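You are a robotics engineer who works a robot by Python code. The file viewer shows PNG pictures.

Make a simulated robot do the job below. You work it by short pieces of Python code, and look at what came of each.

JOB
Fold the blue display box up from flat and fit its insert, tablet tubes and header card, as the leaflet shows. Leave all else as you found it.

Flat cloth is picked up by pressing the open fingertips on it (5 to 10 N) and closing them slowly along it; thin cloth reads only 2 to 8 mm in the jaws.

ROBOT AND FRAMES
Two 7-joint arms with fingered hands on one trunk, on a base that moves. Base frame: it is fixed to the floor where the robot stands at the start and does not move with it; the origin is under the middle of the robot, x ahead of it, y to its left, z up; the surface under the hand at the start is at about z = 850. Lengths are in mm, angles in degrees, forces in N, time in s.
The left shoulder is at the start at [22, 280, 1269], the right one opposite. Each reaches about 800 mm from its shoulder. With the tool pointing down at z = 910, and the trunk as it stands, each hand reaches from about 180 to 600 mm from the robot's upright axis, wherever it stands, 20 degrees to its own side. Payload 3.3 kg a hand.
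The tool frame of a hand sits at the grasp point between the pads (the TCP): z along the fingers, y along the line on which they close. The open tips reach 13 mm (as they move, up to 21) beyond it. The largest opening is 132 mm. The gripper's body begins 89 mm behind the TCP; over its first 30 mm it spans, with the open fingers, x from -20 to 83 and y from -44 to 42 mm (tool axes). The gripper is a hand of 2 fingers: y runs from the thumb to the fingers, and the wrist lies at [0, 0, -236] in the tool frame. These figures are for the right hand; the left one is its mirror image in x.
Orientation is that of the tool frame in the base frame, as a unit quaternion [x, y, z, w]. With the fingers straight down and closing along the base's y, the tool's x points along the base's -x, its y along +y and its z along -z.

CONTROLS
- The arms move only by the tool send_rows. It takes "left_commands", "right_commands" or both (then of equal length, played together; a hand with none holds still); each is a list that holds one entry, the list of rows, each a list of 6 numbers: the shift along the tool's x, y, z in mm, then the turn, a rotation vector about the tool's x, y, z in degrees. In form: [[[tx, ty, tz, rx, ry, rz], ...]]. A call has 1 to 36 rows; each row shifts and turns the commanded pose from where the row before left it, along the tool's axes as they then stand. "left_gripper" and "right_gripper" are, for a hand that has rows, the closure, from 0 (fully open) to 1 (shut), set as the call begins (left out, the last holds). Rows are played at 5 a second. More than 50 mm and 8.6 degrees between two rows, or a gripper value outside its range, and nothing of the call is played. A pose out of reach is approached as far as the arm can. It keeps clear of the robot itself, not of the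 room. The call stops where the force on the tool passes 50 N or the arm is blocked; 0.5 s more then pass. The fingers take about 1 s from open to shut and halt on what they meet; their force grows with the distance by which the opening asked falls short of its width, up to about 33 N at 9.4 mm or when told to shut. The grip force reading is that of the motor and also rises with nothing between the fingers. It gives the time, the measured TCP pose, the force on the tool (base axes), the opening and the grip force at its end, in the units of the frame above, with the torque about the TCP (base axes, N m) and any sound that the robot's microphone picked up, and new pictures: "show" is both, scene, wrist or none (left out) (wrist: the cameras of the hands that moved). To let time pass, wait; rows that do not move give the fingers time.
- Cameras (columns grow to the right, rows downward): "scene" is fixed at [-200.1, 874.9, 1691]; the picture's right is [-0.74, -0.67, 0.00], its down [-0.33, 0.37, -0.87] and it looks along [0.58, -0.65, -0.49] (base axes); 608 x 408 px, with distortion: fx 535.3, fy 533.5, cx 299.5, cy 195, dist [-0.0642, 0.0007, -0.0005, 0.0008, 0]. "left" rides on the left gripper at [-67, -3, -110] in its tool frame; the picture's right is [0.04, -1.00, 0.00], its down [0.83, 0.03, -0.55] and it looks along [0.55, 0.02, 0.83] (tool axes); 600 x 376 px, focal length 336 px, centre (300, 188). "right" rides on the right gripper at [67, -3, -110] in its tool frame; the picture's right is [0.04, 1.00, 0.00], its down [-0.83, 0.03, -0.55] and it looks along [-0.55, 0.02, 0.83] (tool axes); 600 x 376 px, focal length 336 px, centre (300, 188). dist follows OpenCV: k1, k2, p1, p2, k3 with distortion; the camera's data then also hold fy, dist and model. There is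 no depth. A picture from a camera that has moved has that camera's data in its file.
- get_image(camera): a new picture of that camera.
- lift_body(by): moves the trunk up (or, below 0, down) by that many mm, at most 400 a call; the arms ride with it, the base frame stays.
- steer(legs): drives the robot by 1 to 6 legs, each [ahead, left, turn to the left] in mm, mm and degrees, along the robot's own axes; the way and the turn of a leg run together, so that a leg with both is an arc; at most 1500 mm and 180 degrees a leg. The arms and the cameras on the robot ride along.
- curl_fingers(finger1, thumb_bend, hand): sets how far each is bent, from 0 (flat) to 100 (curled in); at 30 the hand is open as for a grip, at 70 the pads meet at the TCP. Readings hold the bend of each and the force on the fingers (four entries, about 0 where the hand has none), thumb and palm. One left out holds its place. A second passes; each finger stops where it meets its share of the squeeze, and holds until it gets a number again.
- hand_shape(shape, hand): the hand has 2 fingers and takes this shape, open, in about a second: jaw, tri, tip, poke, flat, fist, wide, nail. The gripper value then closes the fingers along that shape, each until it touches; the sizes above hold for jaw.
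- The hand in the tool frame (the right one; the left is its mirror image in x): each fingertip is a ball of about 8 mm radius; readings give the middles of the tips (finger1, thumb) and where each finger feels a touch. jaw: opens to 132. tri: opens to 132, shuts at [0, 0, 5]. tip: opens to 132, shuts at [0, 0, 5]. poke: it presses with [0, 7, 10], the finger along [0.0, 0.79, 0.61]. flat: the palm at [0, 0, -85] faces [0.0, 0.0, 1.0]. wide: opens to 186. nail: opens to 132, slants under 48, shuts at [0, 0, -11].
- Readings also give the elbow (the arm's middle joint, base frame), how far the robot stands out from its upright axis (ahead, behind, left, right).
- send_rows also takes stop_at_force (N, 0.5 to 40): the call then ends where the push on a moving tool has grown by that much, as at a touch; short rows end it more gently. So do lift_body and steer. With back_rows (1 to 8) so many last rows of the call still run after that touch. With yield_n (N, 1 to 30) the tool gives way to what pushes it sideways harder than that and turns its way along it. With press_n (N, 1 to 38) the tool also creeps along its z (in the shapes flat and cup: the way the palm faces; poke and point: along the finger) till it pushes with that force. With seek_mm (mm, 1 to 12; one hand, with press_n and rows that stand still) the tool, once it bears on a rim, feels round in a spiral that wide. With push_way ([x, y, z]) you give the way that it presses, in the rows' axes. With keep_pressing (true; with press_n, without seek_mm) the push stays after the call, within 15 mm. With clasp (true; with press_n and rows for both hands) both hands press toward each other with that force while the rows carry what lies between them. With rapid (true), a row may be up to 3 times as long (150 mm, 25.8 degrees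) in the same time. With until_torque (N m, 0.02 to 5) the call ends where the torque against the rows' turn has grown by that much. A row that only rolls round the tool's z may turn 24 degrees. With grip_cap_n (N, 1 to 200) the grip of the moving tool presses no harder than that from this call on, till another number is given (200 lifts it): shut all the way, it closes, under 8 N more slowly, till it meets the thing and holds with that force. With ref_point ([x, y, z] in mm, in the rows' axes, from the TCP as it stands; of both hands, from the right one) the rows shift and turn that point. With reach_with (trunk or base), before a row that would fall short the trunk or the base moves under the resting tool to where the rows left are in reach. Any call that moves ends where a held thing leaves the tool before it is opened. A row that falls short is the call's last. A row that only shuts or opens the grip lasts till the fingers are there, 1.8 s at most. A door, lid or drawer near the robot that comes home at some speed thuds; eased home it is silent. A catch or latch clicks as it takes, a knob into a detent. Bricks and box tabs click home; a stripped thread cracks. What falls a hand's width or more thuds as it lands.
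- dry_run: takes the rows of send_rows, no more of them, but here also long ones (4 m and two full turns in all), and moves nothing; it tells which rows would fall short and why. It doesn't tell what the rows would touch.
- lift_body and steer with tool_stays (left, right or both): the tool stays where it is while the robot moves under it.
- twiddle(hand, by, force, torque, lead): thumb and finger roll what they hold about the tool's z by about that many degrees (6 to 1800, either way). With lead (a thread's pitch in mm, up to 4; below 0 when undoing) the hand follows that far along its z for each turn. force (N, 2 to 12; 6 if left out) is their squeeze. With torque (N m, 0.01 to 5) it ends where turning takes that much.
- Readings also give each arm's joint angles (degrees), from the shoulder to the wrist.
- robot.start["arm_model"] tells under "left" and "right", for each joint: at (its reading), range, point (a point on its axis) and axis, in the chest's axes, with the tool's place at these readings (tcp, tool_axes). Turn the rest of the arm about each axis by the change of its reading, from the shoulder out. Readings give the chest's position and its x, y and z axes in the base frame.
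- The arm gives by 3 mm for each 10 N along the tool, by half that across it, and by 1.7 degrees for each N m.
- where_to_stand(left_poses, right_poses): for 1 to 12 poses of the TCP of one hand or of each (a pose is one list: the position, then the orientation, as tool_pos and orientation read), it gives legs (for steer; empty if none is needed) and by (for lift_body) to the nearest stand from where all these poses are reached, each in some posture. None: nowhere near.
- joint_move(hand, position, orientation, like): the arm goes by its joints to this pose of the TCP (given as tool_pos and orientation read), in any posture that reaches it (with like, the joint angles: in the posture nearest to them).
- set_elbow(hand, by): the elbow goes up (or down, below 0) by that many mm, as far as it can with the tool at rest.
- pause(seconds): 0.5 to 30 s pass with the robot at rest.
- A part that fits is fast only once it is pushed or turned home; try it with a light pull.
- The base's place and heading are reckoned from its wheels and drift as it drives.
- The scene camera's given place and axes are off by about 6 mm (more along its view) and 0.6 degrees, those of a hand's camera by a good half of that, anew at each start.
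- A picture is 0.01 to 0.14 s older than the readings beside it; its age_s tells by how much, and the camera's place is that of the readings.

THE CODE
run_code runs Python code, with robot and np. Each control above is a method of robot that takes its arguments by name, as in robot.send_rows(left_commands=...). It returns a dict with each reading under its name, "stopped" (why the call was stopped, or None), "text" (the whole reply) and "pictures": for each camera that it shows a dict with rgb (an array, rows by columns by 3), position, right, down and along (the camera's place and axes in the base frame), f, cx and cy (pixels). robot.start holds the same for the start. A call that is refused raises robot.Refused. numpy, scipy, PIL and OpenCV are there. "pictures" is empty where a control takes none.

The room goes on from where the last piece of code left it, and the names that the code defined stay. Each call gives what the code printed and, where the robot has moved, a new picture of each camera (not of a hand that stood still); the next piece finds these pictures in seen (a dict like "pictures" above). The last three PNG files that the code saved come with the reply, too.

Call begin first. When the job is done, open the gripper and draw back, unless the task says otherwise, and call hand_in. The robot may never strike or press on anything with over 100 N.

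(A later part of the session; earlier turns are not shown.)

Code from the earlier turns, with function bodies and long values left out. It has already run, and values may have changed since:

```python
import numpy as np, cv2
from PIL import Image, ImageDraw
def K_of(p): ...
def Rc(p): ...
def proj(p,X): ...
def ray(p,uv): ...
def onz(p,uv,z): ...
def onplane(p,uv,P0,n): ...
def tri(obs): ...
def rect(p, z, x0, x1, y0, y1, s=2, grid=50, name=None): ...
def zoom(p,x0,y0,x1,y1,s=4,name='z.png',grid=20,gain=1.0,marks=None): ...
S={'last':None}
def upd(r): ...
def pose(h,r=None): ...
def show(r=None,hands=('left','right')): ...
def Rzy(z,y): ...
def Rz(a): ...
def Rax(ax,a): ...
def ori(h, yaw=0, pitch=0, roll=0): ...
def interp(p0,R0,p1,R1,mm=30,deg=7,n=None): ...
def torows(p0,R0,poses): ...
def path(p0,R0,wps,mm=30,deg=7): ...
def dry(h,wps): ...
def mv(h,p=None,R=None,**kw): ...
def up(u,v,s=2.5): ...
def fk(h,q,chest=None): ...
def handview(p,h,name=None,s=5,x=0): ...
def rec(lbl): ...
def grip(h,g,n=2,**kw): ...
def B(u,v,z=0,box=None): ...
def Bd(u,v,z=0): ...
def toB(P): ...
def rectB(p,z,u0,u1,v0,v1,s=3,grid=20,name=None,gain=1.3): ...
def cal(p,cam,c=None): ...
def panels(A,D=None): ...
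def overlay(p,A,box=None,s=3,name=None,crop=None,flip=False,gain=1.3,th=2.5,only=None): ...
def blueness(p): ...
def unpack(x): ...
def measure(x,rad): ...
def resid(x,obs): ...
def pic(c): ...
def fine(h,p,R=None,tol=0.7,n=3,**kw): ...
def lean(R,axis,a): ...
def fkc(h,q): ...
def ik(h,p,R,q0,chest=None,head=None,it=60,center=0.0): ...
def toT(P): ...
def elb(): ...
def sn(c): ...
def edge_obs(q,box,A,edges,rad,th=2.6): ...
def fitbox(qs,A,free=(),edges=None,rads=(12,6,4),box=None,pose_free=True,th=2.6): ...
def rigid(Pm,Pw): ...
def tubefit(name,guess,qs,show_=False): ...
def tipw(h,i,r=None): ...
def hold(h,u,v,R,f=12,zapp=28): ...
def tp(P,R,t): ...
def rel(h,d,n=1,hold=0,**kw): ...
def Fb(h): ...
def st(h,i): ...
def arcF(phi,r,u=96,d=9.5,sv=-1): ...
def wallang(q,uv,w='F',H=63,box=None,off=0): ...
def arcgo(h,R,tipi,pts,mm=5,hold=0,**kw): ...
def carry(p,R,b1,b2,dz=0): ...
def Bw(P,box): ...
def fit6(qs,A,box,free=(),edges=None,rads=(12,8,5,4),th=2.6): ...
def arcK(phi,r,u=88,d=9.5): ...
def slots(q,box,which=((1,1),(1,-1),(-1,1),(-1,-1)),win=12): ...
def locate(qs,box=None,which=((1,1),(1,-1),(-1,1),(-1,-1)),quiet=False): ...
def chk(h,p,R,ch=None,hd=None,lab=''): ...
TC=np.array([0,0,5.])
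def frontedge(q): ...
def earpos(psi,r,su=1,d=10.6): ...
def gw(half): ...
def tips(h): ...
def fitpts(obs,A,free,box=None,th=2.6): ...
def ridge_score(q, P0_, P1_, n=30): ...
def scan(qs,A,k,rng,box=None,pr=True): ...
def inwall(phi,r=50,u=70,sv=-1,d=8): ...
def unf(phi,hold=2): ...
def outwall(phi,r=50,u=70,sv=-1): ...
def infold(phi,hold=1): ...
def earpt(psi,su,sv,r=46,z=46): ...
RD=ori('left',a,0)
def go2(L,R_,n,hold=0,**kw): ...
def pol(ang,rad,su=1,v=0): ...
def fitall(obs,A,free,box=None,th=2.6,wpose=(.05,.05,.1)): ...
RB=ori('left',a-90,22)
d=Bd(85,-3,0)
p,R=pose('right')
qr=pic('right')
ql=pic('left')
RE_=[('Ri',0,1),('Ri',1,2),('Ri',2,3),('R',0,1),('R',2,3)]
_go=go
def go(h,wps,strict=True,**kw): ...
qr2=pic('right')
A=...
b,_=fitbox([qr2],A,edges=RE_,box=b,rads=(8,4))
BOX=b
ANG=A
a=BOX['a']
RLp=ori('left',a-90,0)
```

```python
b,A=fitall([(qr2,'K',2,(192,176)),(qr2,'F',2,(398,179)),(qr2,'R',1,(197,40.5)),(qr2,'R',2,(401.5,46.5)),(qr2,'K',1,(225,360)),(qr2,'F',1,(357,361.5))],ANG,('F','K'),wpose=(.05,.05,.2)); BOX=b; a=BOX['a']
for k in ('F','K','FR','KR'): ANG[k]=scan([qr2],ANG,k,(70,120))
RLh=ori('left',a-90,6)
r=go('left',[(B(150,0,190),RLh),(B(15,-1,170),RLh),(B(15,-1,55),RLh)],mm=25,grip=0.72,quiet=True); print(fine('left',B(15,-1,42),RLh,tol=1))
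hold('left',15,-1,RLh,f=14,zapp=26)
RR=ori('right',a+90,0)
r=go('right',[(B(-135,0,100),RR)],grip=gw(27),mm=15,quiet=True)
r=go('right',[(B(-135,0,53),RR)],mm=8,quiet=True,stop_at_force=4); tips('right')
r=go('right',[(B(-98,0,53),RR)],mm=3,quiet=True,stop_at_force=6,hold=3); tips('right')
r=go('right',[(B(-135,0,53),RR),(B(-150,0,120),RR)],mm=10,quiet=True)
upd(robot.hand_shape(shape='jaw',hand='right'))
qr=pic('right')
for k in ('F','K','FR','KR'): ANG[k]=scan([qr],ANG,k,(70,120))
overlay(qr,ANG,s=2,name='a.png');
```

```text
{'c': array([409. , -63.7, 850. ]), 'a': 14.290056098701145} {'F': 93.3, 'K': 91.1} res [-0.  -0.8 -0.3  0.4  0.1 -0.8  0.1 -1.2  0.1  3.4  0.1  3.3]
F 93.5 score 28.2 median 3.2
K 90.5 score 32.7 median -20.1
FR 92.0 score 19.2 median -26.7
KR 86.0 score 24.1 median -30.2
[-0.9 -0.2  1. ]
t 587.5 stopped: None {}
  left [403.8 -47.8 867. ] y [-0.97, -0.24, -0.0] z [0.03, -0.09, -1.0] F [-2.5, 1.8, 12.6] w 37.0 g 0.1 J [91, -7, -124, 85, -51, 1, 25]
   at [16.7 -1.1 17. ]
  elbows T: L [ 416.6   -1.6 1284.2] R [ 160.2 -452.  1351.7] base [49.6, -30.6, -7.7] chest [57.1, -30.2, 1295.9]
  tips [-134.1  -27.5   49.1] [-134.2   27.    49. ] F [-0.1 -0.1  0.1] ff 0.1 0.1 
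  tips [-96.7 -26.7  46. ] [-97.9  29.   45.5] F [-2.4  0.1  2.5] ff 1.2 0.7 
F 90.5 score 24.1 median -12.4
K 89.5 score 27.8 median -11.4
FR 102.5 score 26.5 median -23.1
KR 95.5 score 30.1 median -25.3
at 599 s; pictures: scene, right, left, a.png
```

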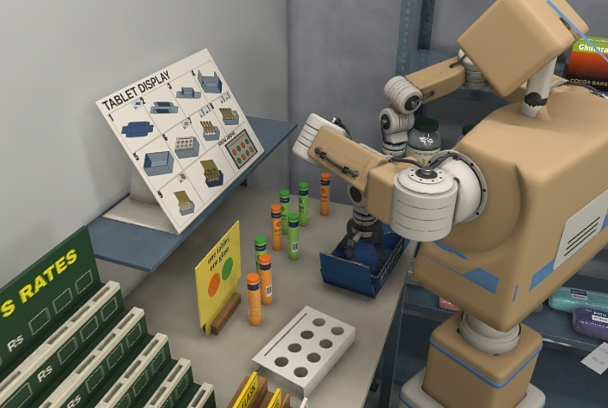

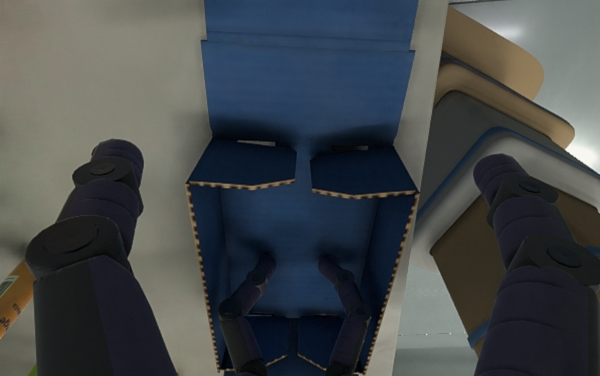

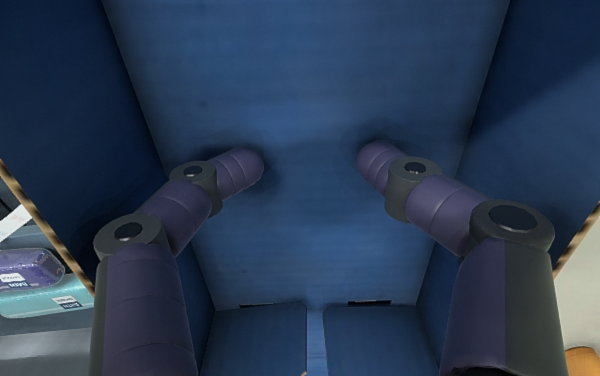

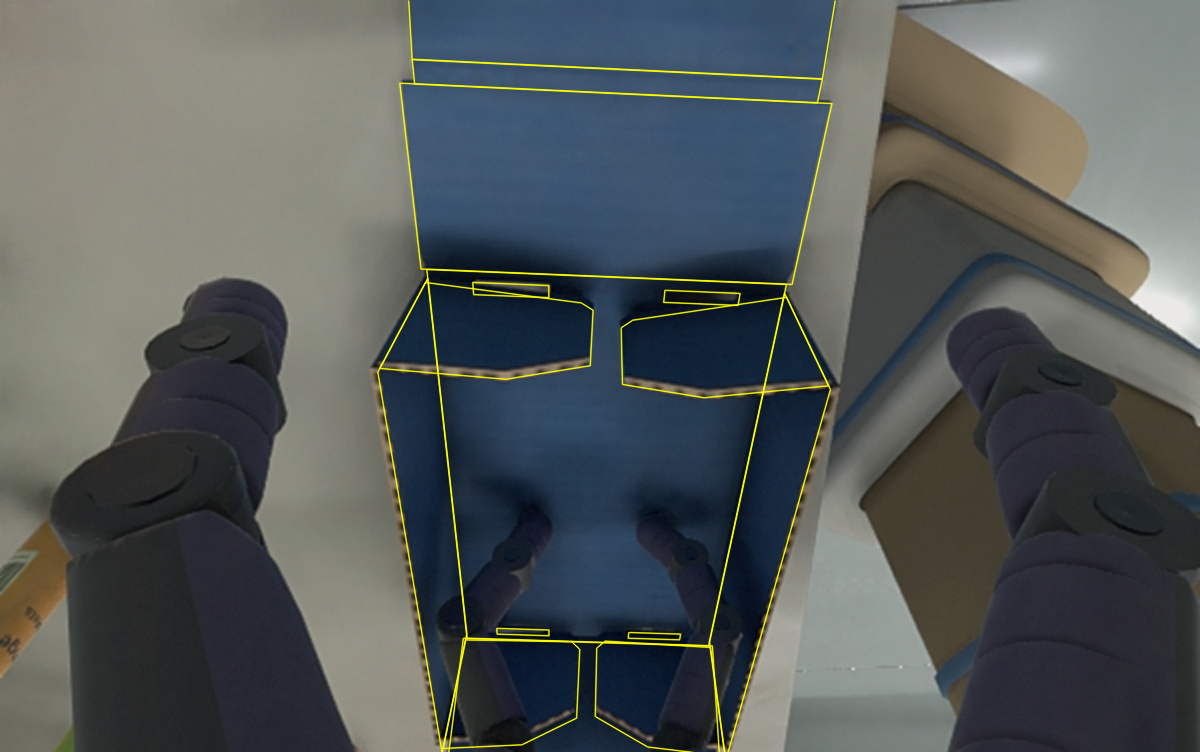

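```python
p,R=pose('left'); r=go('left',[(p+[0,0,90],R)],mm=15,quiet=True)
RLp=ori('left',a-90,0)
r=go('left',[(B(-8,0,110),RLp)],quiet=True)
upd(robot.hand_shape(shape='wide',hand='left')); grip('left',gw(92),n=3)
r=go('left',[(B(-8,0,50),RLp)],mm=6,stop_at_force=4,quiet=True); print(fine('left',B(-8,0,50),RLp,tol=1.2)); tips('left')
r=grip('left',gw(66),n=6,grip_cap_n=8); tips('left')
p,R=pose('left'); d=Bd(50,-3,0); GP=(p+d,R)
r=go('left',[(p+[0,0,45],R),(p+d+[0,0,45],R)],mm=8,quiet=True); tips('left')
BOX={'c':BOX['c']+d,'a':a}
r=upd(robot.curl_fingers(finger1=100,hand='right')); r=upd(robot.curl_fingers(finger1=100,hand='right'))
for k in range(2): r=upd(robot.curl_fingers(thumb_bend=57,hand='right'))
r=upd(robot.pause(seconds=1.5)); print(r['right_fingertips'],r['right_bend'])
RDr=ori('right',a,0)
r=go('right',[(B(-215,0,135),RDr)],quiet=True); elb()
chk('right',B(-235,0,25),RDr)
qr=pic('right'); ql=pic('left'); qs=pic('scene')
bt,A2=fit6([ql,qr],ANG,{'c':BOX['c']+[0,0,45],'a':a,'t':(0,0)},edges=RE_,rads=(14,10,6,4))
print(toB(Bw(panels(A2)['Ri'],bt))); overlay(qr,A2,bt,s=2,name='a.png');
```

```text
[ 1.  -0.5 -0.3]
  tips [ -8.5 -90.6  54.8] [-8.8 94.2 56.5] F [ 0.4 -0.1  0.6] ff 0.1 0.0 
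  tips [ -8.3 -70.4  46.1] [-10.4  74.9  48.3] F [1.4 1.7 3.8] ff 9.9 11.2 
  tips [ 42.9 -73.1  91.1] [40.7 72.2 92.9] F [-0.  -0.3 -0.9] ff 10.0 10.4 
[[0.1, -22.7, -44.3], [0.0, -47.1, 8.2]] [100.0, 33.0]
  elbows T: L [ 421.7   12.3 1328.3] R [ 157.4 -461.8 1352.1] base [49.6, -30.6, -7.7] chest [57.8, -30.8, 1303.8]
 right [  87    8 -118   71  -62    6   43] err 0.0 m 22 elbowT [ 163. -459. 1273.] wristT [ 326. -387. 1182.]
fit6 [5, 17] rms 0.19 {'c': array([391.1, -15.5, 899.2]), 'a': 14.221086775079687, 't': array([-1.1,  1.6])} {}
[[-177.9   60.7   53.1]
 [-237.6   57.7   54.9]
 [-237.4  -63.1   57.1]
 [-177.7  -66.    55.5]]
at 624 s; pictures: scene, right, left, a.png
```

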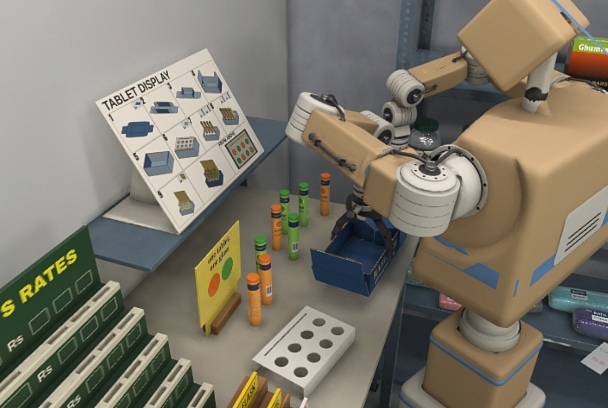

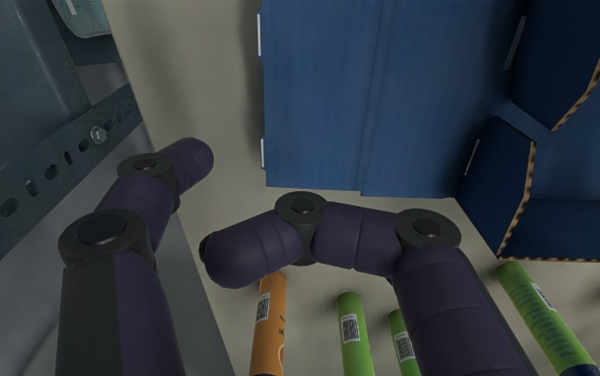

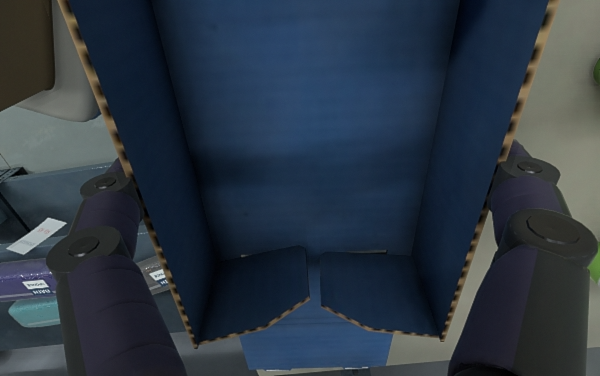

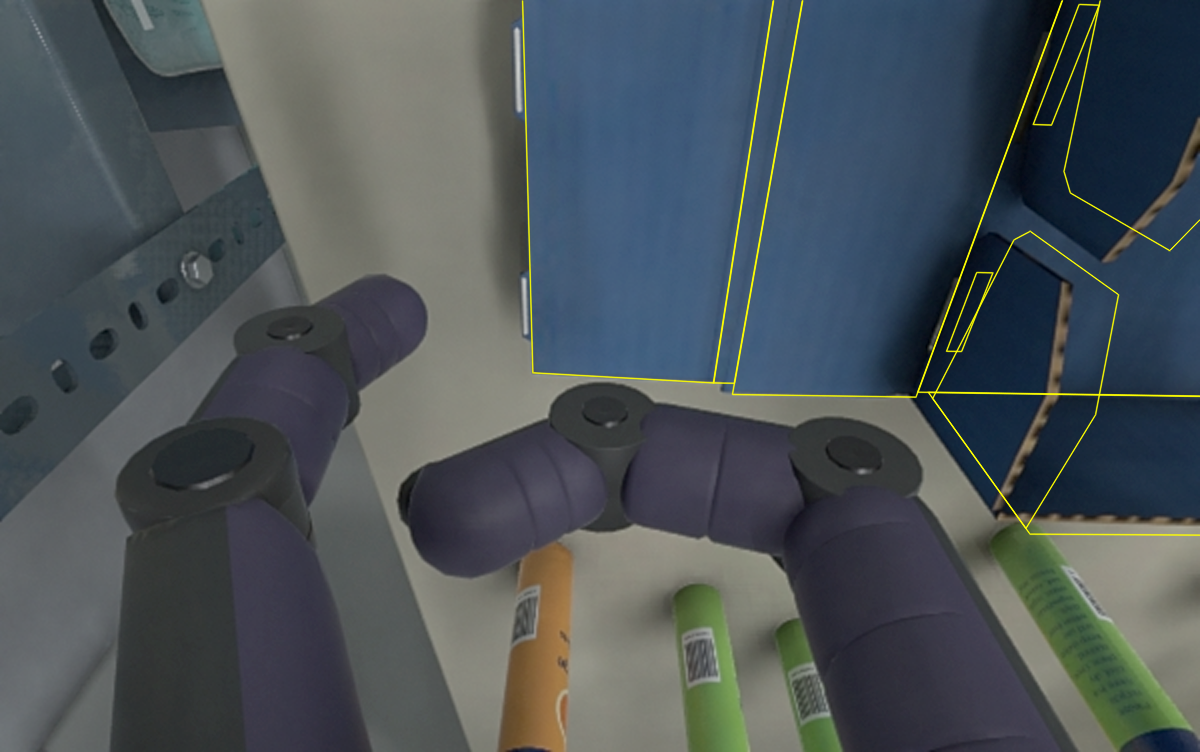

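```python
for k in range(2):
    r=upd(robot.curl_fingers(thumb_bend=60,hand='right')); print(r['right_fingertips'],r['right_bend'],r['right_finger forces'])
r=upd(robot.pause(seconds=1.5)); print(r['right_fingertips'],r['right_bend'])
X,e=tri([(qr,(266,186)),(ql,(386,369))]); print(toB(X),e)
X,e=tri([(qr,(501,257)),(ql,(441,337))]); print(toB(X),e)
```

```text
[[0.1, -22.7, -44.3], [0.1, -40.1, 9.1]] [100.0, 33.0] [0.0, 0.0, 0.0, 0.0, 0.0, 0.0]
[[0.1, -22.7, -44.3], [0.4, -37.8, 7.3]] [100.0, 34.0] [0.0, 0.0, 0.0, 0.0, 0.1, 0.0]
[[0.1, -22.7, -44.3], [0.4, -37.8, 7.3]] [100.0, 34.0]
[-238.1   62.5   50.6] [0.1, 0.1]
[-103.7   67.   106.2] [2.1, 2.6]
at 627 s; pictures: scene, right
```

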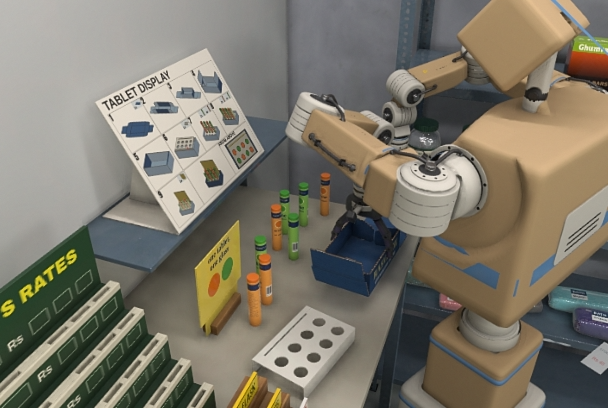

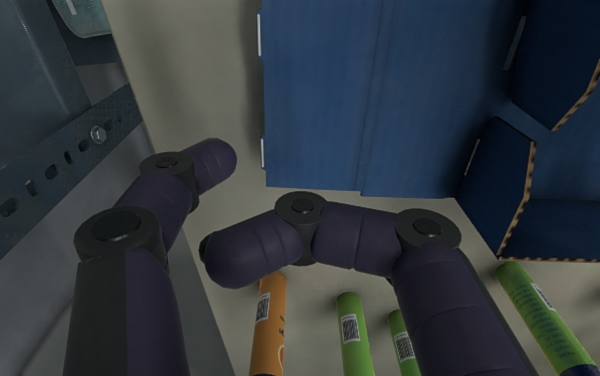

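```python
THr=np.array([0,-37.8,7.3])
r=go('right',[tp(B(-252,0,90),RDr,THr)],mm=15,quiet=True); elb()
r=go('right',[tp(B(-252,0,26),RDr,THr)],mm=5,quiet=True,stop_at_force=2.5); st('right',1); elb()
r=go('right',[tp(B(-229,0,26),RDr,THr)],mm=3,quiet=True,stop_at_force=2.5); st('right',1)
r=go2((GP[0]+[0,0,22],GP[1]),tp(B(-226,0,26),RDr,THr),6); st('right',1)
r=go2((GP[0]+[0,0,3],GP[1]),tp(B(-217,0,28),RDr,THr),6); st('right',1); tips('left')
r=rel('left',[0,0,-8],6,0,stop_at_force=6); st('right',1); tips('left')
```

```text
elbows T: L [ 421.7   12.3 1328.3] R [ 162.6 -462.7 1325.2] base [49.6, -30.6, -7.7] chest [58.0, -30.9, 1303.8]
tip [-252.4    0.4   24.4] F [-0.4  0.2  0. ] ff [0.0, 0.0, 0.1, 0.0, 0.0, 0.0] touch None 
  elbows T: L [ 421.7   12.3 1328.3] R [ 168.5 -452.8 1279.4] base [49.6, -30.6, -7.7] chest [57.9, -30.8, 1303.8]
tip [-231.7   -0.    25.5] F [-1.   0.5 -0.2] ff [0.0, 0.0, 0.0, 0.1, 2.0, 0.0] touch [None, [0.6, -43.7, -12.2]] 
tip [-230.7   -3.    27.2] F [-2.6  0.2 -0.3] ff [0.1, 0.1, 0.0, 0.0, 2.3, 0.0] touch [None, [0.0, -43.8, -12.2]] 
tip [-221.3    0.1   26.6] F [-4.4 -0.1  2.2] ff [0.0, 0.1, 0.0, 0.1, 4.6, 0.0] touch [None, [0.3, -46.1, -13.4]] 
  tips [ -8.3 -67.8  50. ] [-8.2 77.9 50.8] F [5.9 0.3 2.5] ff 10.2 10.3 
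tip [-222.9   -0.3   27.5] F [-3.2 -0.1  0.6] ff [0.0, 0.0, 0.0, 0.1, 3.4, 0.1] touch [None, [0.6, -46.9, -12.7]] stopped in row 6 (left hand): the force on the tool changed by as much as was asked; the commanded pose now lies on the row's line, as far along as the tool got
  tips [ -7.4 -68.   46.9] [-7.2 77.7 48.9] F [3.7 0.5 0.9] ff 9.6 10.1 stopped in row 6 (left hand): the force on the tool changed by as much as was asked; the commanded pose now lies on the row's line, as far along as the tool got
at 638 s; pictures: scene, right, left
```

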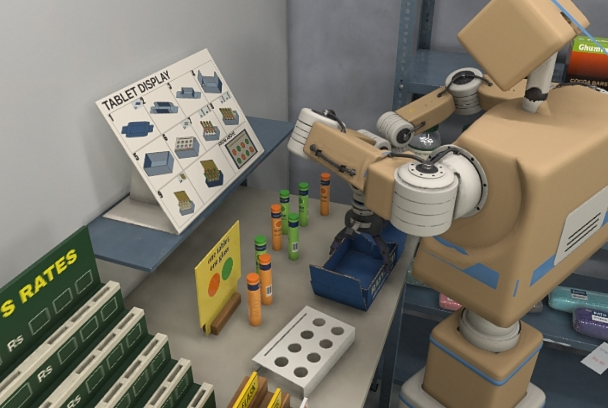

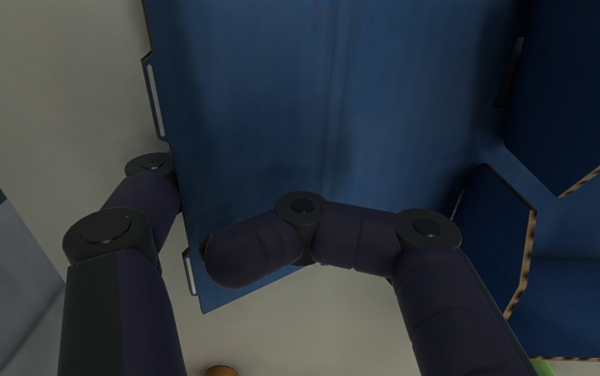

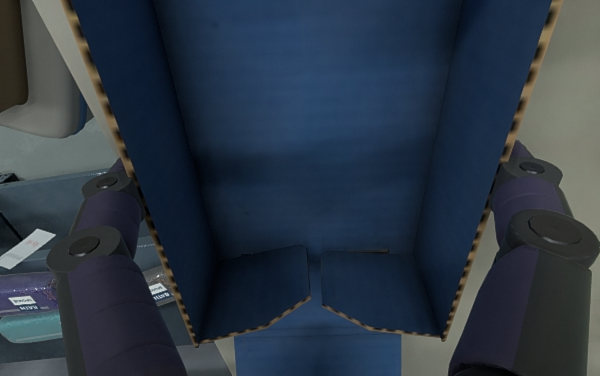

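```python
BOX={'c':BOX['c']+Bd(1,3,0),'a':a}
for ang,rad in [(20,120),(30,120),(42,120),(54,119),(65,118),(74,118)]:
    r=arcgo('right',RDr,1,[pol(ang,rad,-1)],mm=4,stop_at_force=5); print(ang,end=' '); st('right',1)
    if r['stopped']: break
tips('left'); elb()
```

```text
20 tip [-220.    -0.6   44.3] F [-1.3 -0.1 -0.1] ff [0.0, 0.0, 0.0, 0.0, 1.0, 0.1] touch [None, [-0.6, -42.8, -10.4]] 
30 tip [-213.     1.6   61.9] F [-1.3  0.2 -0.4] ff [0.1, 0.0, 0.0, 0.0, 0.9, 0.0] touch [None, [-0.1, -41.2, -8.4]] 
42 tip [-197.9    1.    84.1] F [-0.4  0.4 -1. ] ff [0.0, 0.0, 0.0, 0.0, 0.9, 0.0] touch [None, [-0.4, -36.3, 0.1]] 
54 tip [-176.5   -1.2   97.9] F [-1.5  0.7  0.7] ff [0.0, 0.1, 0.1, 0.0, 1.0, 0.0] touch [None, [0.4, -33.8, 6.0]] 
65 tip [-161.8   -0.1  109.1] F [-1.1  0.6 -0.4] ff [0.0, 0.0, 0.1, 0.1, 0.9, 0.1] touch [None, [0.1, -34.1, 6.9]] 
74 tip [-138.3    1.6  115.6] F [-1.3 -0.3  0.5] ff [0.1, 0.0, 0.0, 0.0, 0.9, 0.0] touch [None, [0.1, -32.6, 7.6]] 
  tips [ -9.4 -73.2  45.3] [-9.4 73.3 47.3] F [0.7 0.5 2.2] ff 9.7 10.6 
  elbows T: L [ 420.4    2.2 1297. ] R [ 199.1 -380.6 1337.3] base [49.6, -30.6, -7.7] chest [59.2, -29.9, 1297.9]
at 648 s; pictures: scene, right
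```

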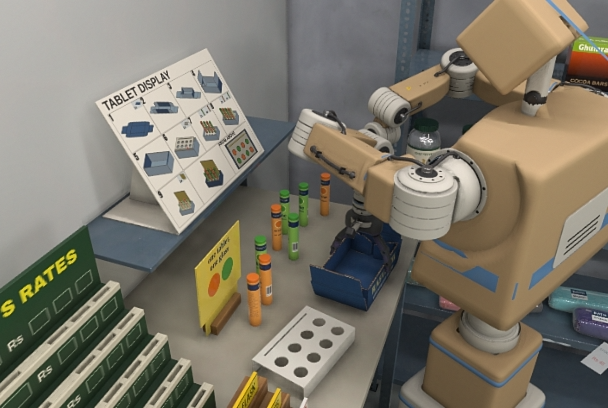

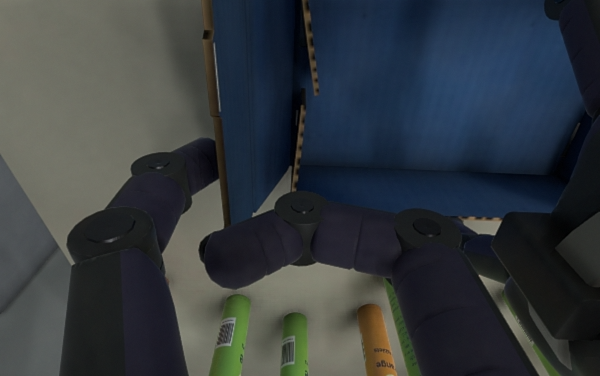

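```python
upd(robot.pause(seconds=6))
r=arcgo('right',RDr,1,[pol(62,119,-1),pol(50,122,-1),pol(40,128,-1),pol(36,150,-1),B(-230,0,175)],mm=8); st('right',1)
upd(robot.hand_shape(shape='jaw',hand='right'))
r=grip('left',gw(92),n=5); p,R=pose('left'); r=go('left',[(p+[0,0,110],R),(B(40,0,180),RLp)],mm=15,quiet=True)
r=go('right',[(B(-175,-10,175),RDr)],quiet=True); elb()
ql=pic('left'); qr=pic('right')
Image.fromarray(np.vstack([zoom(qr,0,0,600,376,2,None,gain=1.6),zoom(ql,0,0,600,376,2,None,gain=1.6)])).save('a.png')
```

```text
tip [-234.3   -1.8  175. ] F [-0.   1.3 -0.2] ff [0.1, 0.0, 0.0, 0.0, 0.0, 0.0] touch None 
  elbows T: L [ 438.6   70.1 1393.5] R [ 157.  -437.7 1390.2] base [49.6, -30.6, -7.7] chest [59.1, -30.2, 1283.6]
at 666 s; pictures: scene, right, left, a.png
```

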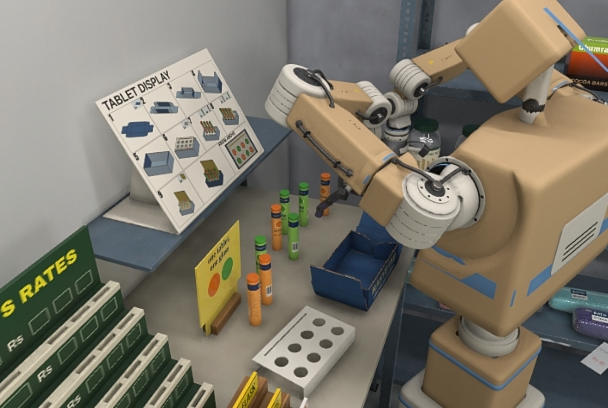

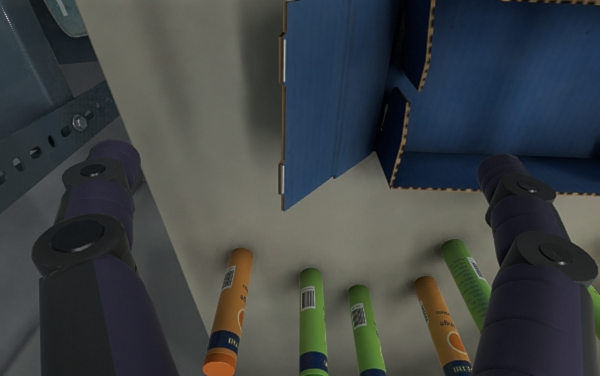

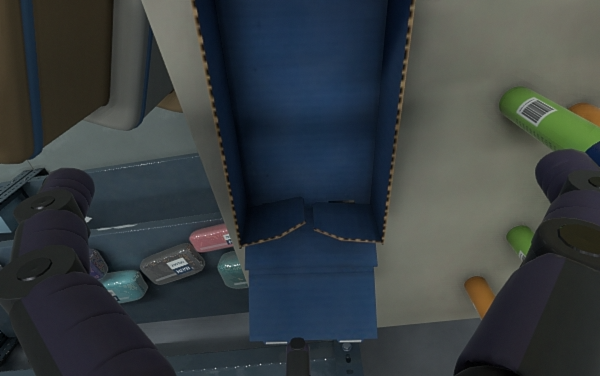

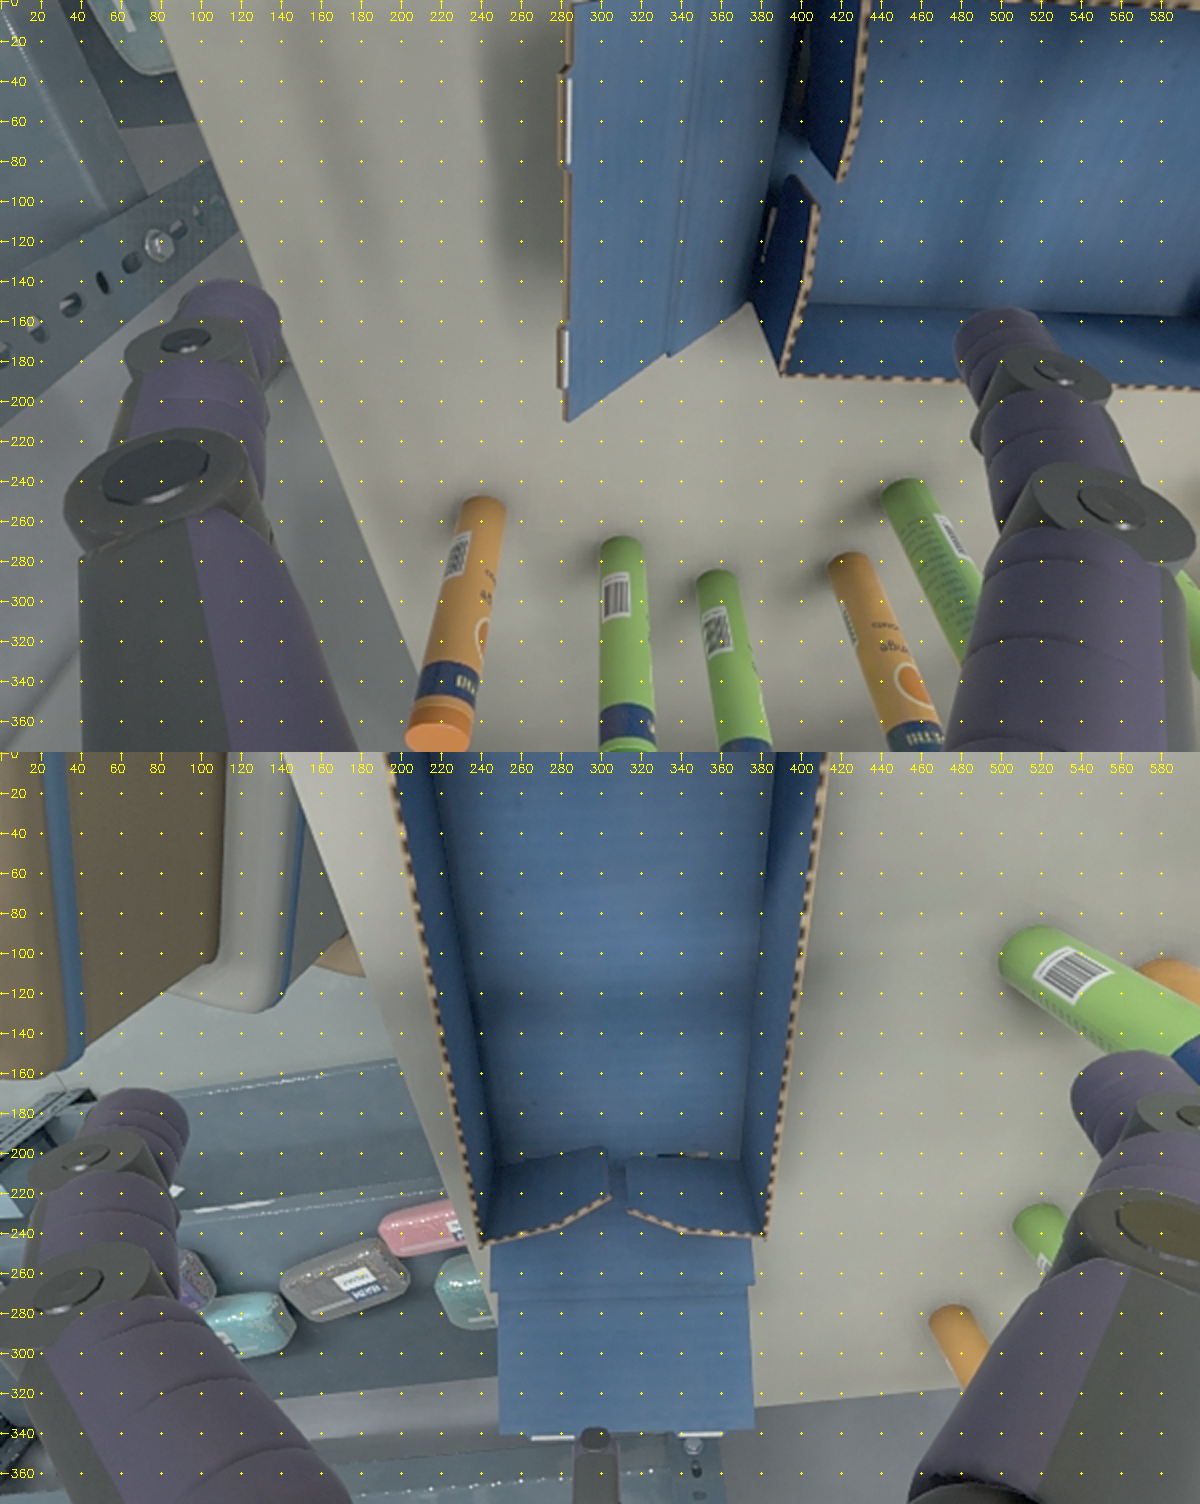

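```python
ANG.update(R=45,Ri=8,Rs=0)
b,A=fitall([(qr,'K',2,(392,186)),(qr,'R',0,(375,151)),(qr,'R',1,(334,177)),(qr,'Ri',1,(284,210)),(qr,'Ri',2,(286.5,2)),
 (ql,'K',2,(380,241)),(ql,'F',2,(242,243)),(ql,'R',1,(376.5,265.5)),(ql,'R',2,(244,269)),(ql,'Ri',1,(377,337)),(ql,'Ri',2,(249,340))],ANG,('R','Ri','F','K'),wpose=(.05,.05,.2))
BOX=b; ANG=A; a=BOX['a']; print(toB(Bw(panels(A)['Ri'],b)),toT(BOX['c']))
for k in ('F','K','FR','KR'): ANG[k]=scan([ql,qr],ANG,k,(70,120))
RLh=ori('left',a-90,12)
chk('left',B(50,0,17),RLh)
for P,pt in [((-195,95),10),((-110,118),5),((-60,80),0)]: chk('right',B(P[0],0,P[1]),ori('right',a+90,pt))
for P in [(-150,120),(-100,80),(-106,25)]: chk('right',B(P[0],0,P[1]),ori('right',a,0))
```

```text
{'c': array([395. , -10.8, 850. ]), 'a': 14.115437204455583} {'R': 49.1, 'Ri': 7.1, 'F': 93.0, 'K': 92.1} res [ 2.4 -1.1 -0.7  0.8 -0.1  0.1  0.1 -0.8  0.5 -2.6  1.6  1.6  0.2  3.4  2.4 -0.6  1.3 -0.6  1.4  0.1  1.3 -0.4]
[[-154.8   63.4   52.9]
 [-188.    60.4  102.6]
 [-188.   -60.4  102.6]
 [-154.8  -63.4   52.9]] [ 363.3 -155.5  850. ]
F 92.0 score 26.6 median -22.3
K 91.5 score 18.1 median -24.9
FR 100.0 score 12.9 median -28.0
KR 93.0 score 20.8 median -25.0
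 left [  85   20 -113  110  -56  -17   17] err 0.0 m 28 elbowT [ 474.  114. 1245.] wristT [ 397.  -52. 1165.]
 right [ 100   12 -118   84  -57   18  -37] err 0.0 m 27 elbowT [ 153. -476. 1320.] wristT [ 315. -386. 1246.]
 right [ 105   -4 -117   84  -59   20  -22] err 0.0 m 19 elbowT [ 187. -403. 1346.] wristT [ 325. -279. 1271.]
 right [  99  -17 -117   72  -64   16  -20] err 0.0 m 6 elbowT [ 209. -338. 1310.] wristT [ 338. -206. 1234.]
 right [ 107   -2 -120   85  -61   19   66] err 0.0 m 21 elbowT [ 183. -409. 1354.] wristT [ 324. -292. 1273.]
 right [ 100  -11 -118   77  -62   15   68] err 0.0 m 12 elbowT [ 202. -372. 1316.] wristT [ 334. -245. 1235.]
 right [  89  -11 -118   70  -64    8   61] err 0.0 m 12 elbowT [ 203. -373. 1264.] wristT [ 342. -255. 1181.]
at 666 s; pictures: none, as the robot has not moved
```

```python
upd(robot.hand_shape(shape='jaw',hand='left'))
r=go('left',[(B(22,-1,100),RLh),(B(20,-1,55),RLh)],mm=15,grip=0.75,quiet=True); print(fine('left',B(18,-1,42),RLh,tol=1))
hold('left',18,-1,RLh,f=16,zapp=26)
RB=ori('right',a+90,3); RB2=ori('right',a+90,10)
r=go('right',[tp(B(-205,0,150),RB,TC)],mm=20,grip=0.8,quiet=True); elb()
r=go('right',[tp(B(-205,0,92),RB,TC)],mm=8,quiet=True,stop_at_force=3); tips('right'); elb()
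for P,R_ in [((178,103),RB),((152,113),RB),((128,118),RB2),((105,119),RB2),((89,119),RB2),((73,111),RB2),((60,97.5),RB2),((53,81),RB2)]:
    r=go('right',[tp(B(-P[0],0,P[1]),R_,TC)],mm=4,quiet=True,stop_at_force=7); tips('right')
    if r['stopped']: break
ql=pic('left'); qr=pic('right')
Image.fromarray(np.vstack([zoom(qr,0,0,600,376,2,None,gain=1.8),zoom(ql,0,0,600,376,2,None,gain=1.8)])).save('a.png')
```

```text
[-1.2  2.1 -0.7]
t 675.1 stopped: None {}
  left [391.1   5.2 866.6] y [-0.97, -0.24, -0.0] z [0.05, -0.2, -0.98] F [-1.2, 4.4, 16.0] w 34.4 g 0.1 J [89, 12, -118, 106, -51, -14, 22]
   at [16.5  0.1 16.6]
  elbows T: L [ 462.1   70.8 1262. ] R [ 157.2 -434.3 1387. ] base [49.6, -30.6, -7.7] chest [57.5, -29.5, 1282.2]
  elbows T: L [ 464.6   77.7 1264. ] R [ 151.8 -439.4 1398. ] base [49.6, -30.6, -7.7] chest [57.8, -30.9, 1280.6]
  tips [-204.3  -21.6   93.2] [-204.4   21.1   93.4] F [-0.8  0.5 -1.3] ff 0.1 0.0 
  elbows T: L [ 464.6   77.7 1264. ] R [ 162.4 -444.7 1352.3] base [49.6, -30.6, -7.7] chest [57.0, -30.9, 1281.8]
  tips [-177.9  -22.3  102.6] [-177.4   19.9  103. ] F [ 0.   0.3 -1.1] ff 0.1 0.1 
  tips [-153.7  -21.1  112.8] [-152.8   21.1  113.4] F [-1.4  0.1 -0.7] ff 0.0 0.4 
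  tips [-127.1  -20.9  118.1] [-127.3   22.6  118.7] F [-0.8  0.2  0.2] ff 0.3 0.4 
  tips [-103.5  -19.6  117.8] [-103.7   23.9  118.4] F [-1.4 -0.2  0.6] ff 1.2 0.5 
  tips [-90.5 -21.6 118.8] [-90.6  21.9 119.4] F [-2.4  0.4  1.7] ff 0.7 1.4 
  tips [-74.9 -23.3 110.1] [-74.7  21.1 110. ] F [-2.5 -0.8  1.8] ff 1.6 0.2 
  tips [-59.9 -19.5  97.7] [-58.9  21.9  98. ] F [-1.  -0.5  1.3] ff 1.5 0.0 
  tips [-52.4 -20.9  81.2] [-52.3  19.9  80.7] F [-0.7 -0.2  1.9] ff 1.9 0.0
at 694 s; pictures: scene, right, left, a.png
```

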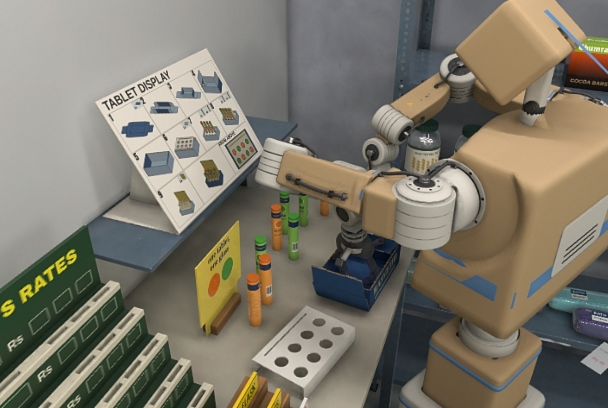

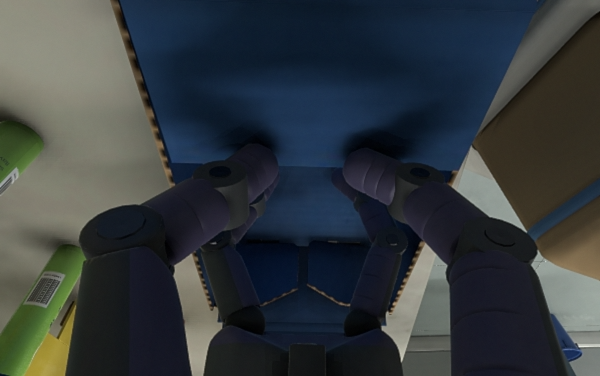

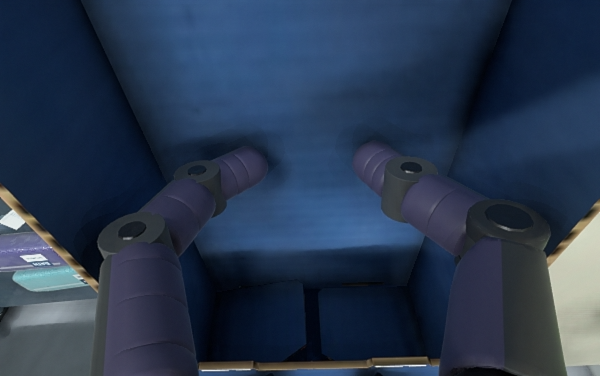

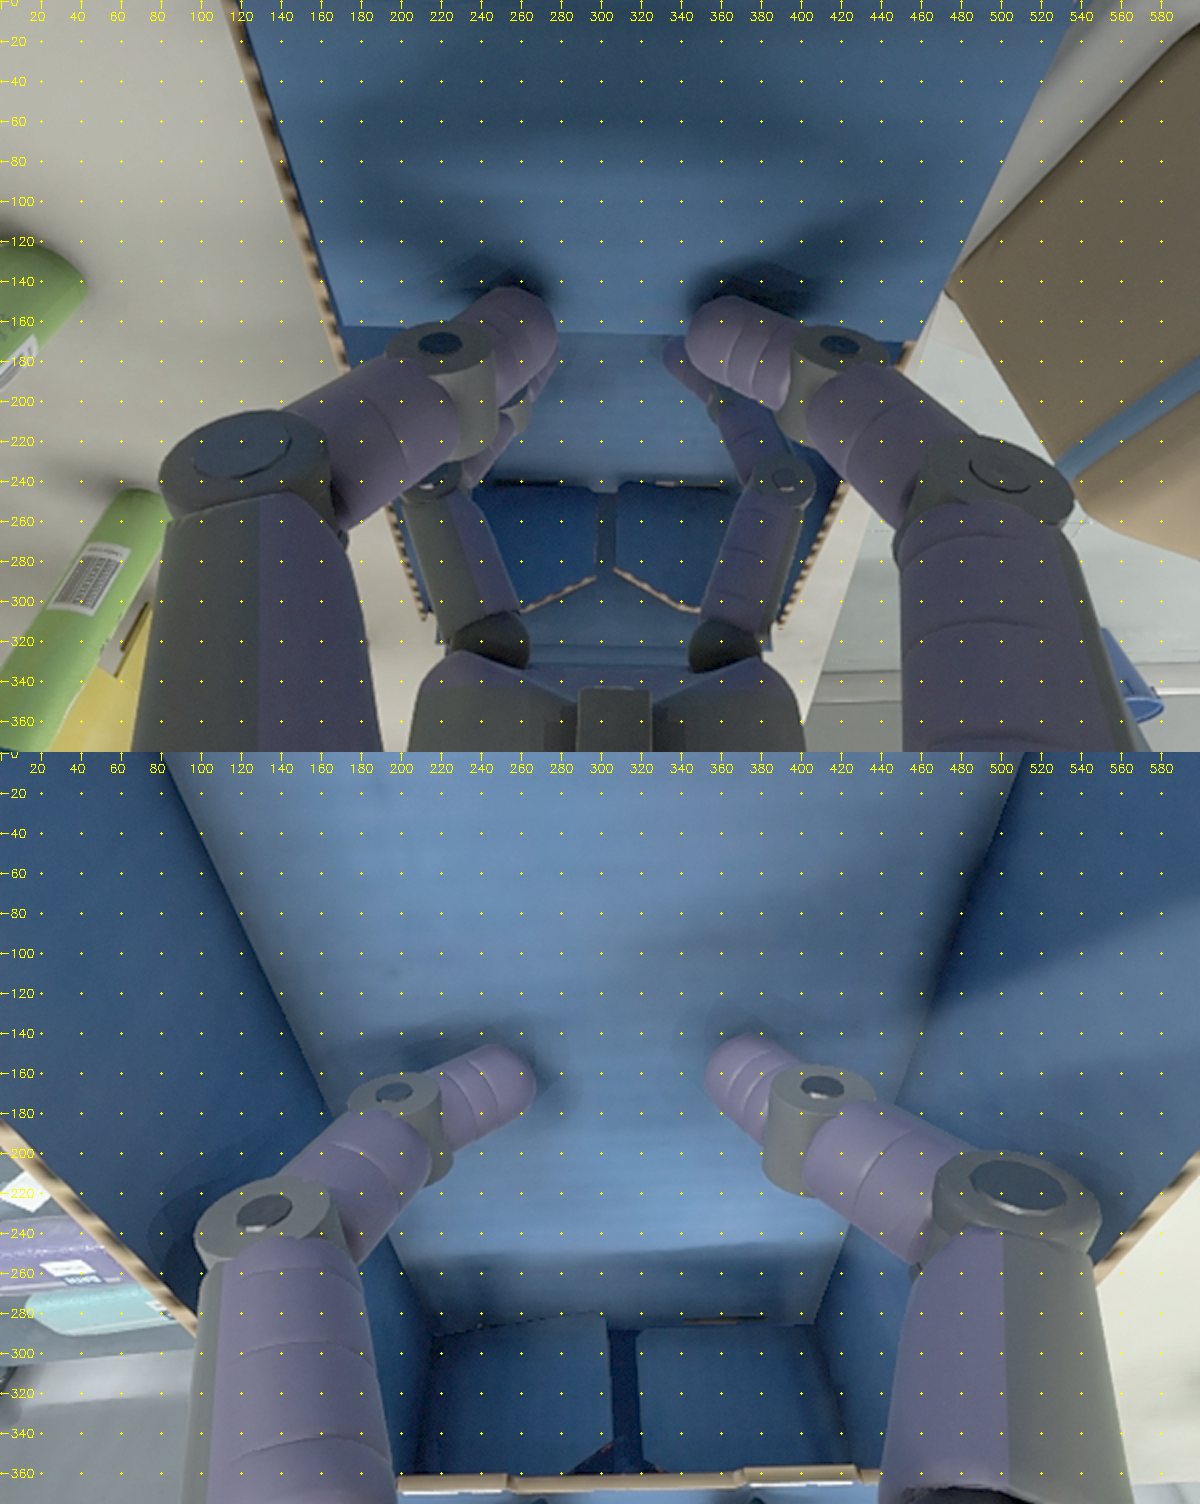

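```python
for z in (68,70,72): print(z,toB(onz(qr,(171,163),850+z)),toB(onz(qr,(461,171),850+z)))
print('tab corners',[toB(onz(ql,uv,850+69)) for uv in [(199,364),(252,363),(372,360),(428,359)]])
print('walls',toB(onz(qr,(174,183),915.6)),toB(onz(qr,(128,30),915.6)),toB(onz(qr,(448,180),915.6)))
for k in ('F','K'): scan([qr],ANG,k,(70,120)); scan([ql],ANG,k,(70,120))
print(S['last']['right_fingertips'],S['last'].get('right_touch'))
```

```text
68 [-39.2  58.1  68. ] [-40.1 -69.1  68. ]
70 [-40.9  57.2  70. ] [-41.7 -67.8  70. ]
72 [-42.5  56.2  72. ] [-43.4 -66.6  72. ]
tab corners [array([-43.6, -48.9,  69. ]), array([-43.6, -27.2,  69. ]), array([-42.9,  21.4,  69. ]), array([-43. ,  43.7,  69. ])]
walls [-25.1  60.6  65.6] [-93.6  60.5  65.6] [-32.5 -66.7  65.6]
F 79.0 score 6.5 median -19.4
F 92.5 score 1.9 median -25.2
K 94.5 score 19.5 median -0.3
K 70.0 score 0.5 median -8.5
[[-0.2, 20.2, 5.1], [-0.3, -20.6, 5.7]] [[4.2, 19.2, 14.2], None]
at 694 s; pictures: none, as the robot has not moved
```

```python
BOX={'c':BOX['c']+Bd(0,-2.5,0),'a':a}
r=go('right',[tp(B(-56,0,68),RB2,TC)],mm=3,quiet=True,stop_at_force=6); tips('right')
ql=pic('left'); qr=pic('right')
upd(robot.pause(seconds=12)); tips('right')
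r=go('right',[tp(B(-58,0,90),RB2,TC),tp(B(-70,0,115),RB2,TC),tp(B(-95,0,135),RB2,TC),tp(B(-150,0,160),RB,TC)],mm=6,quiet=True); tips('right')
r=go('right',[(B(-150,-10,180),RDr)],quiet=True,grip=0); elb()
q2=pic('right'); qs=pic('scene')
Image.fromarray(np.vstack([zoom(ql,0,0,600,376,2,None,gain=1.8),zoom(q2,0,0,600,376,2,None,gain=1.8)])).save('a.png')
```

```text
tips [-56.5 -22.1  68.6] [-56.8  20.3  68. ] F [1.5 0.8 2.4] ff 2.0 0.3 
  tips [-56.1 -22.1  68.1] [-56.3  20.4  69.2] F [-0.1 -0.5  1.8] ff 1.1 0.0 
  tips [-150.2  -19.3  160.7] [-150.3   23.2  161.5] F [0.4 0.2 0.1] ff 0.0 0.1 
  elbows T: L [ 462.2   75.7 1260.4] R [ 164.8 -421.2 1388.7] base [49.6, -30.6, -7.7] chest [57.6, -30.6, 1282.1]
at 717 s; pictures: scene, right, a.png
```

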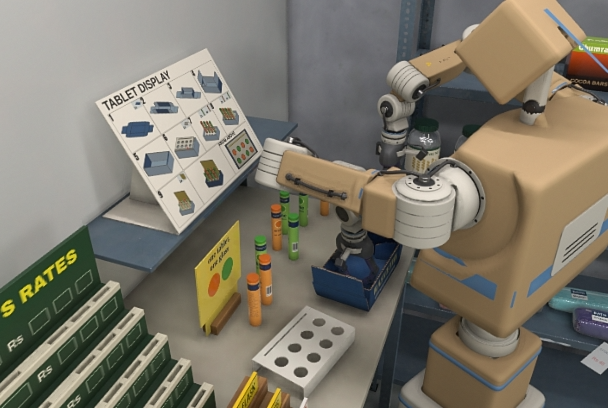

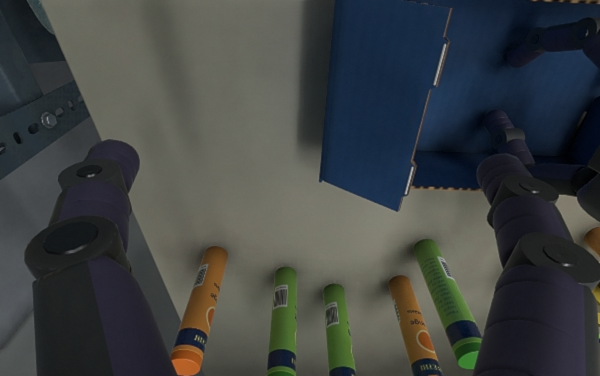

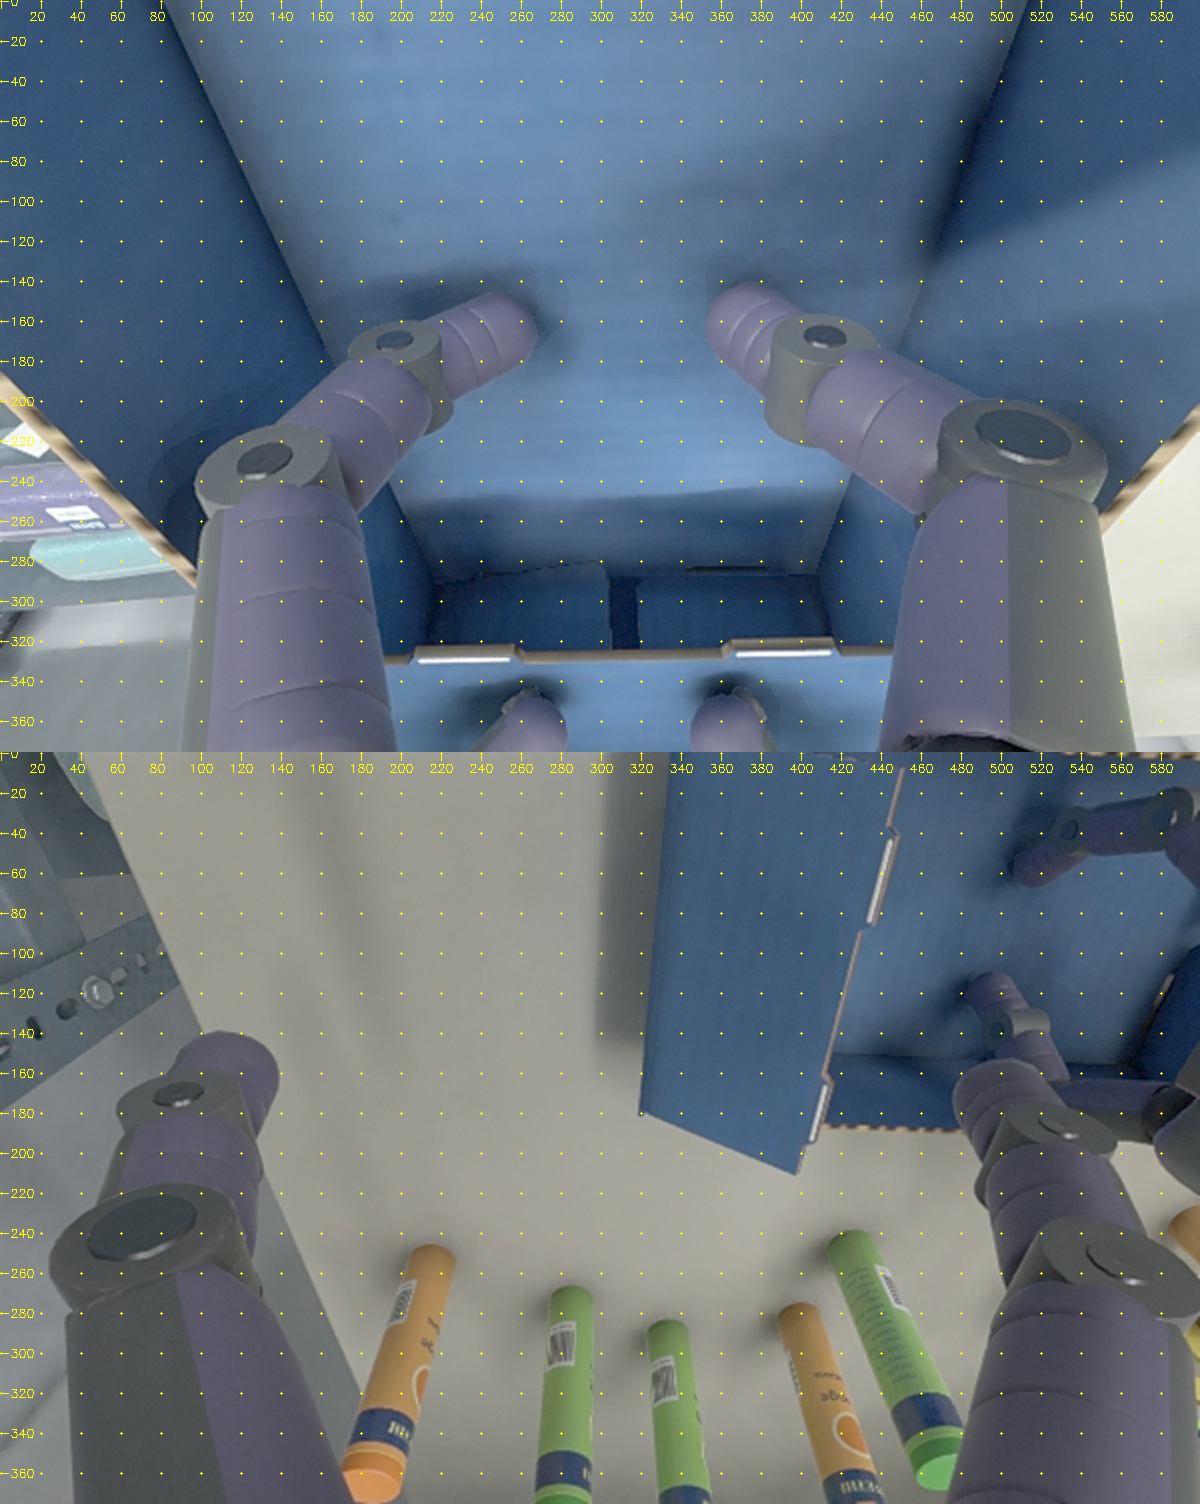

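```python
A=dict(ANG,R=65,Rs=30,Ri=30)
A=fitpts([(q2,'R',1,(322,179)),(q2,'Ri',1,(398,210))],A,('R','Ri'))
print(toB(Bw(panels(A)['Ri']+[0,0,2.6],BOX)), A['R']+A['Rs']+A['Ri']); ANG=A
overlay(q2,A,s=2,name='a.png');
ims=[]
for g in (0.35,0.45,0.55):
    r=grip('right',g,n=3); print(g,r['right_fingertips'])
```

```text
{'R': 67.9, 'Ri': 43.9} res [-0.   2.2 -0.3 -0.3]
[[-131.8   63.4   67.9]
 [ -84.9   60.4  104.9]
 [ -84.9  -60.4  104.9]
 [-131.8  -63.4   67.9]] 141.7148200695466
0.35 [[-0.2, 51.2, 5.5], [0.0, -51.9, 4.1]]
0.45 [[0.1, 43.9, 5.5], [-0.1, -44.1, 4.5]]
0.55 [[-1.2, 36.9, 5.5], [-0.1, -38.3, 4.5]]
at 722 s; pictures: scene, right, a.png
```

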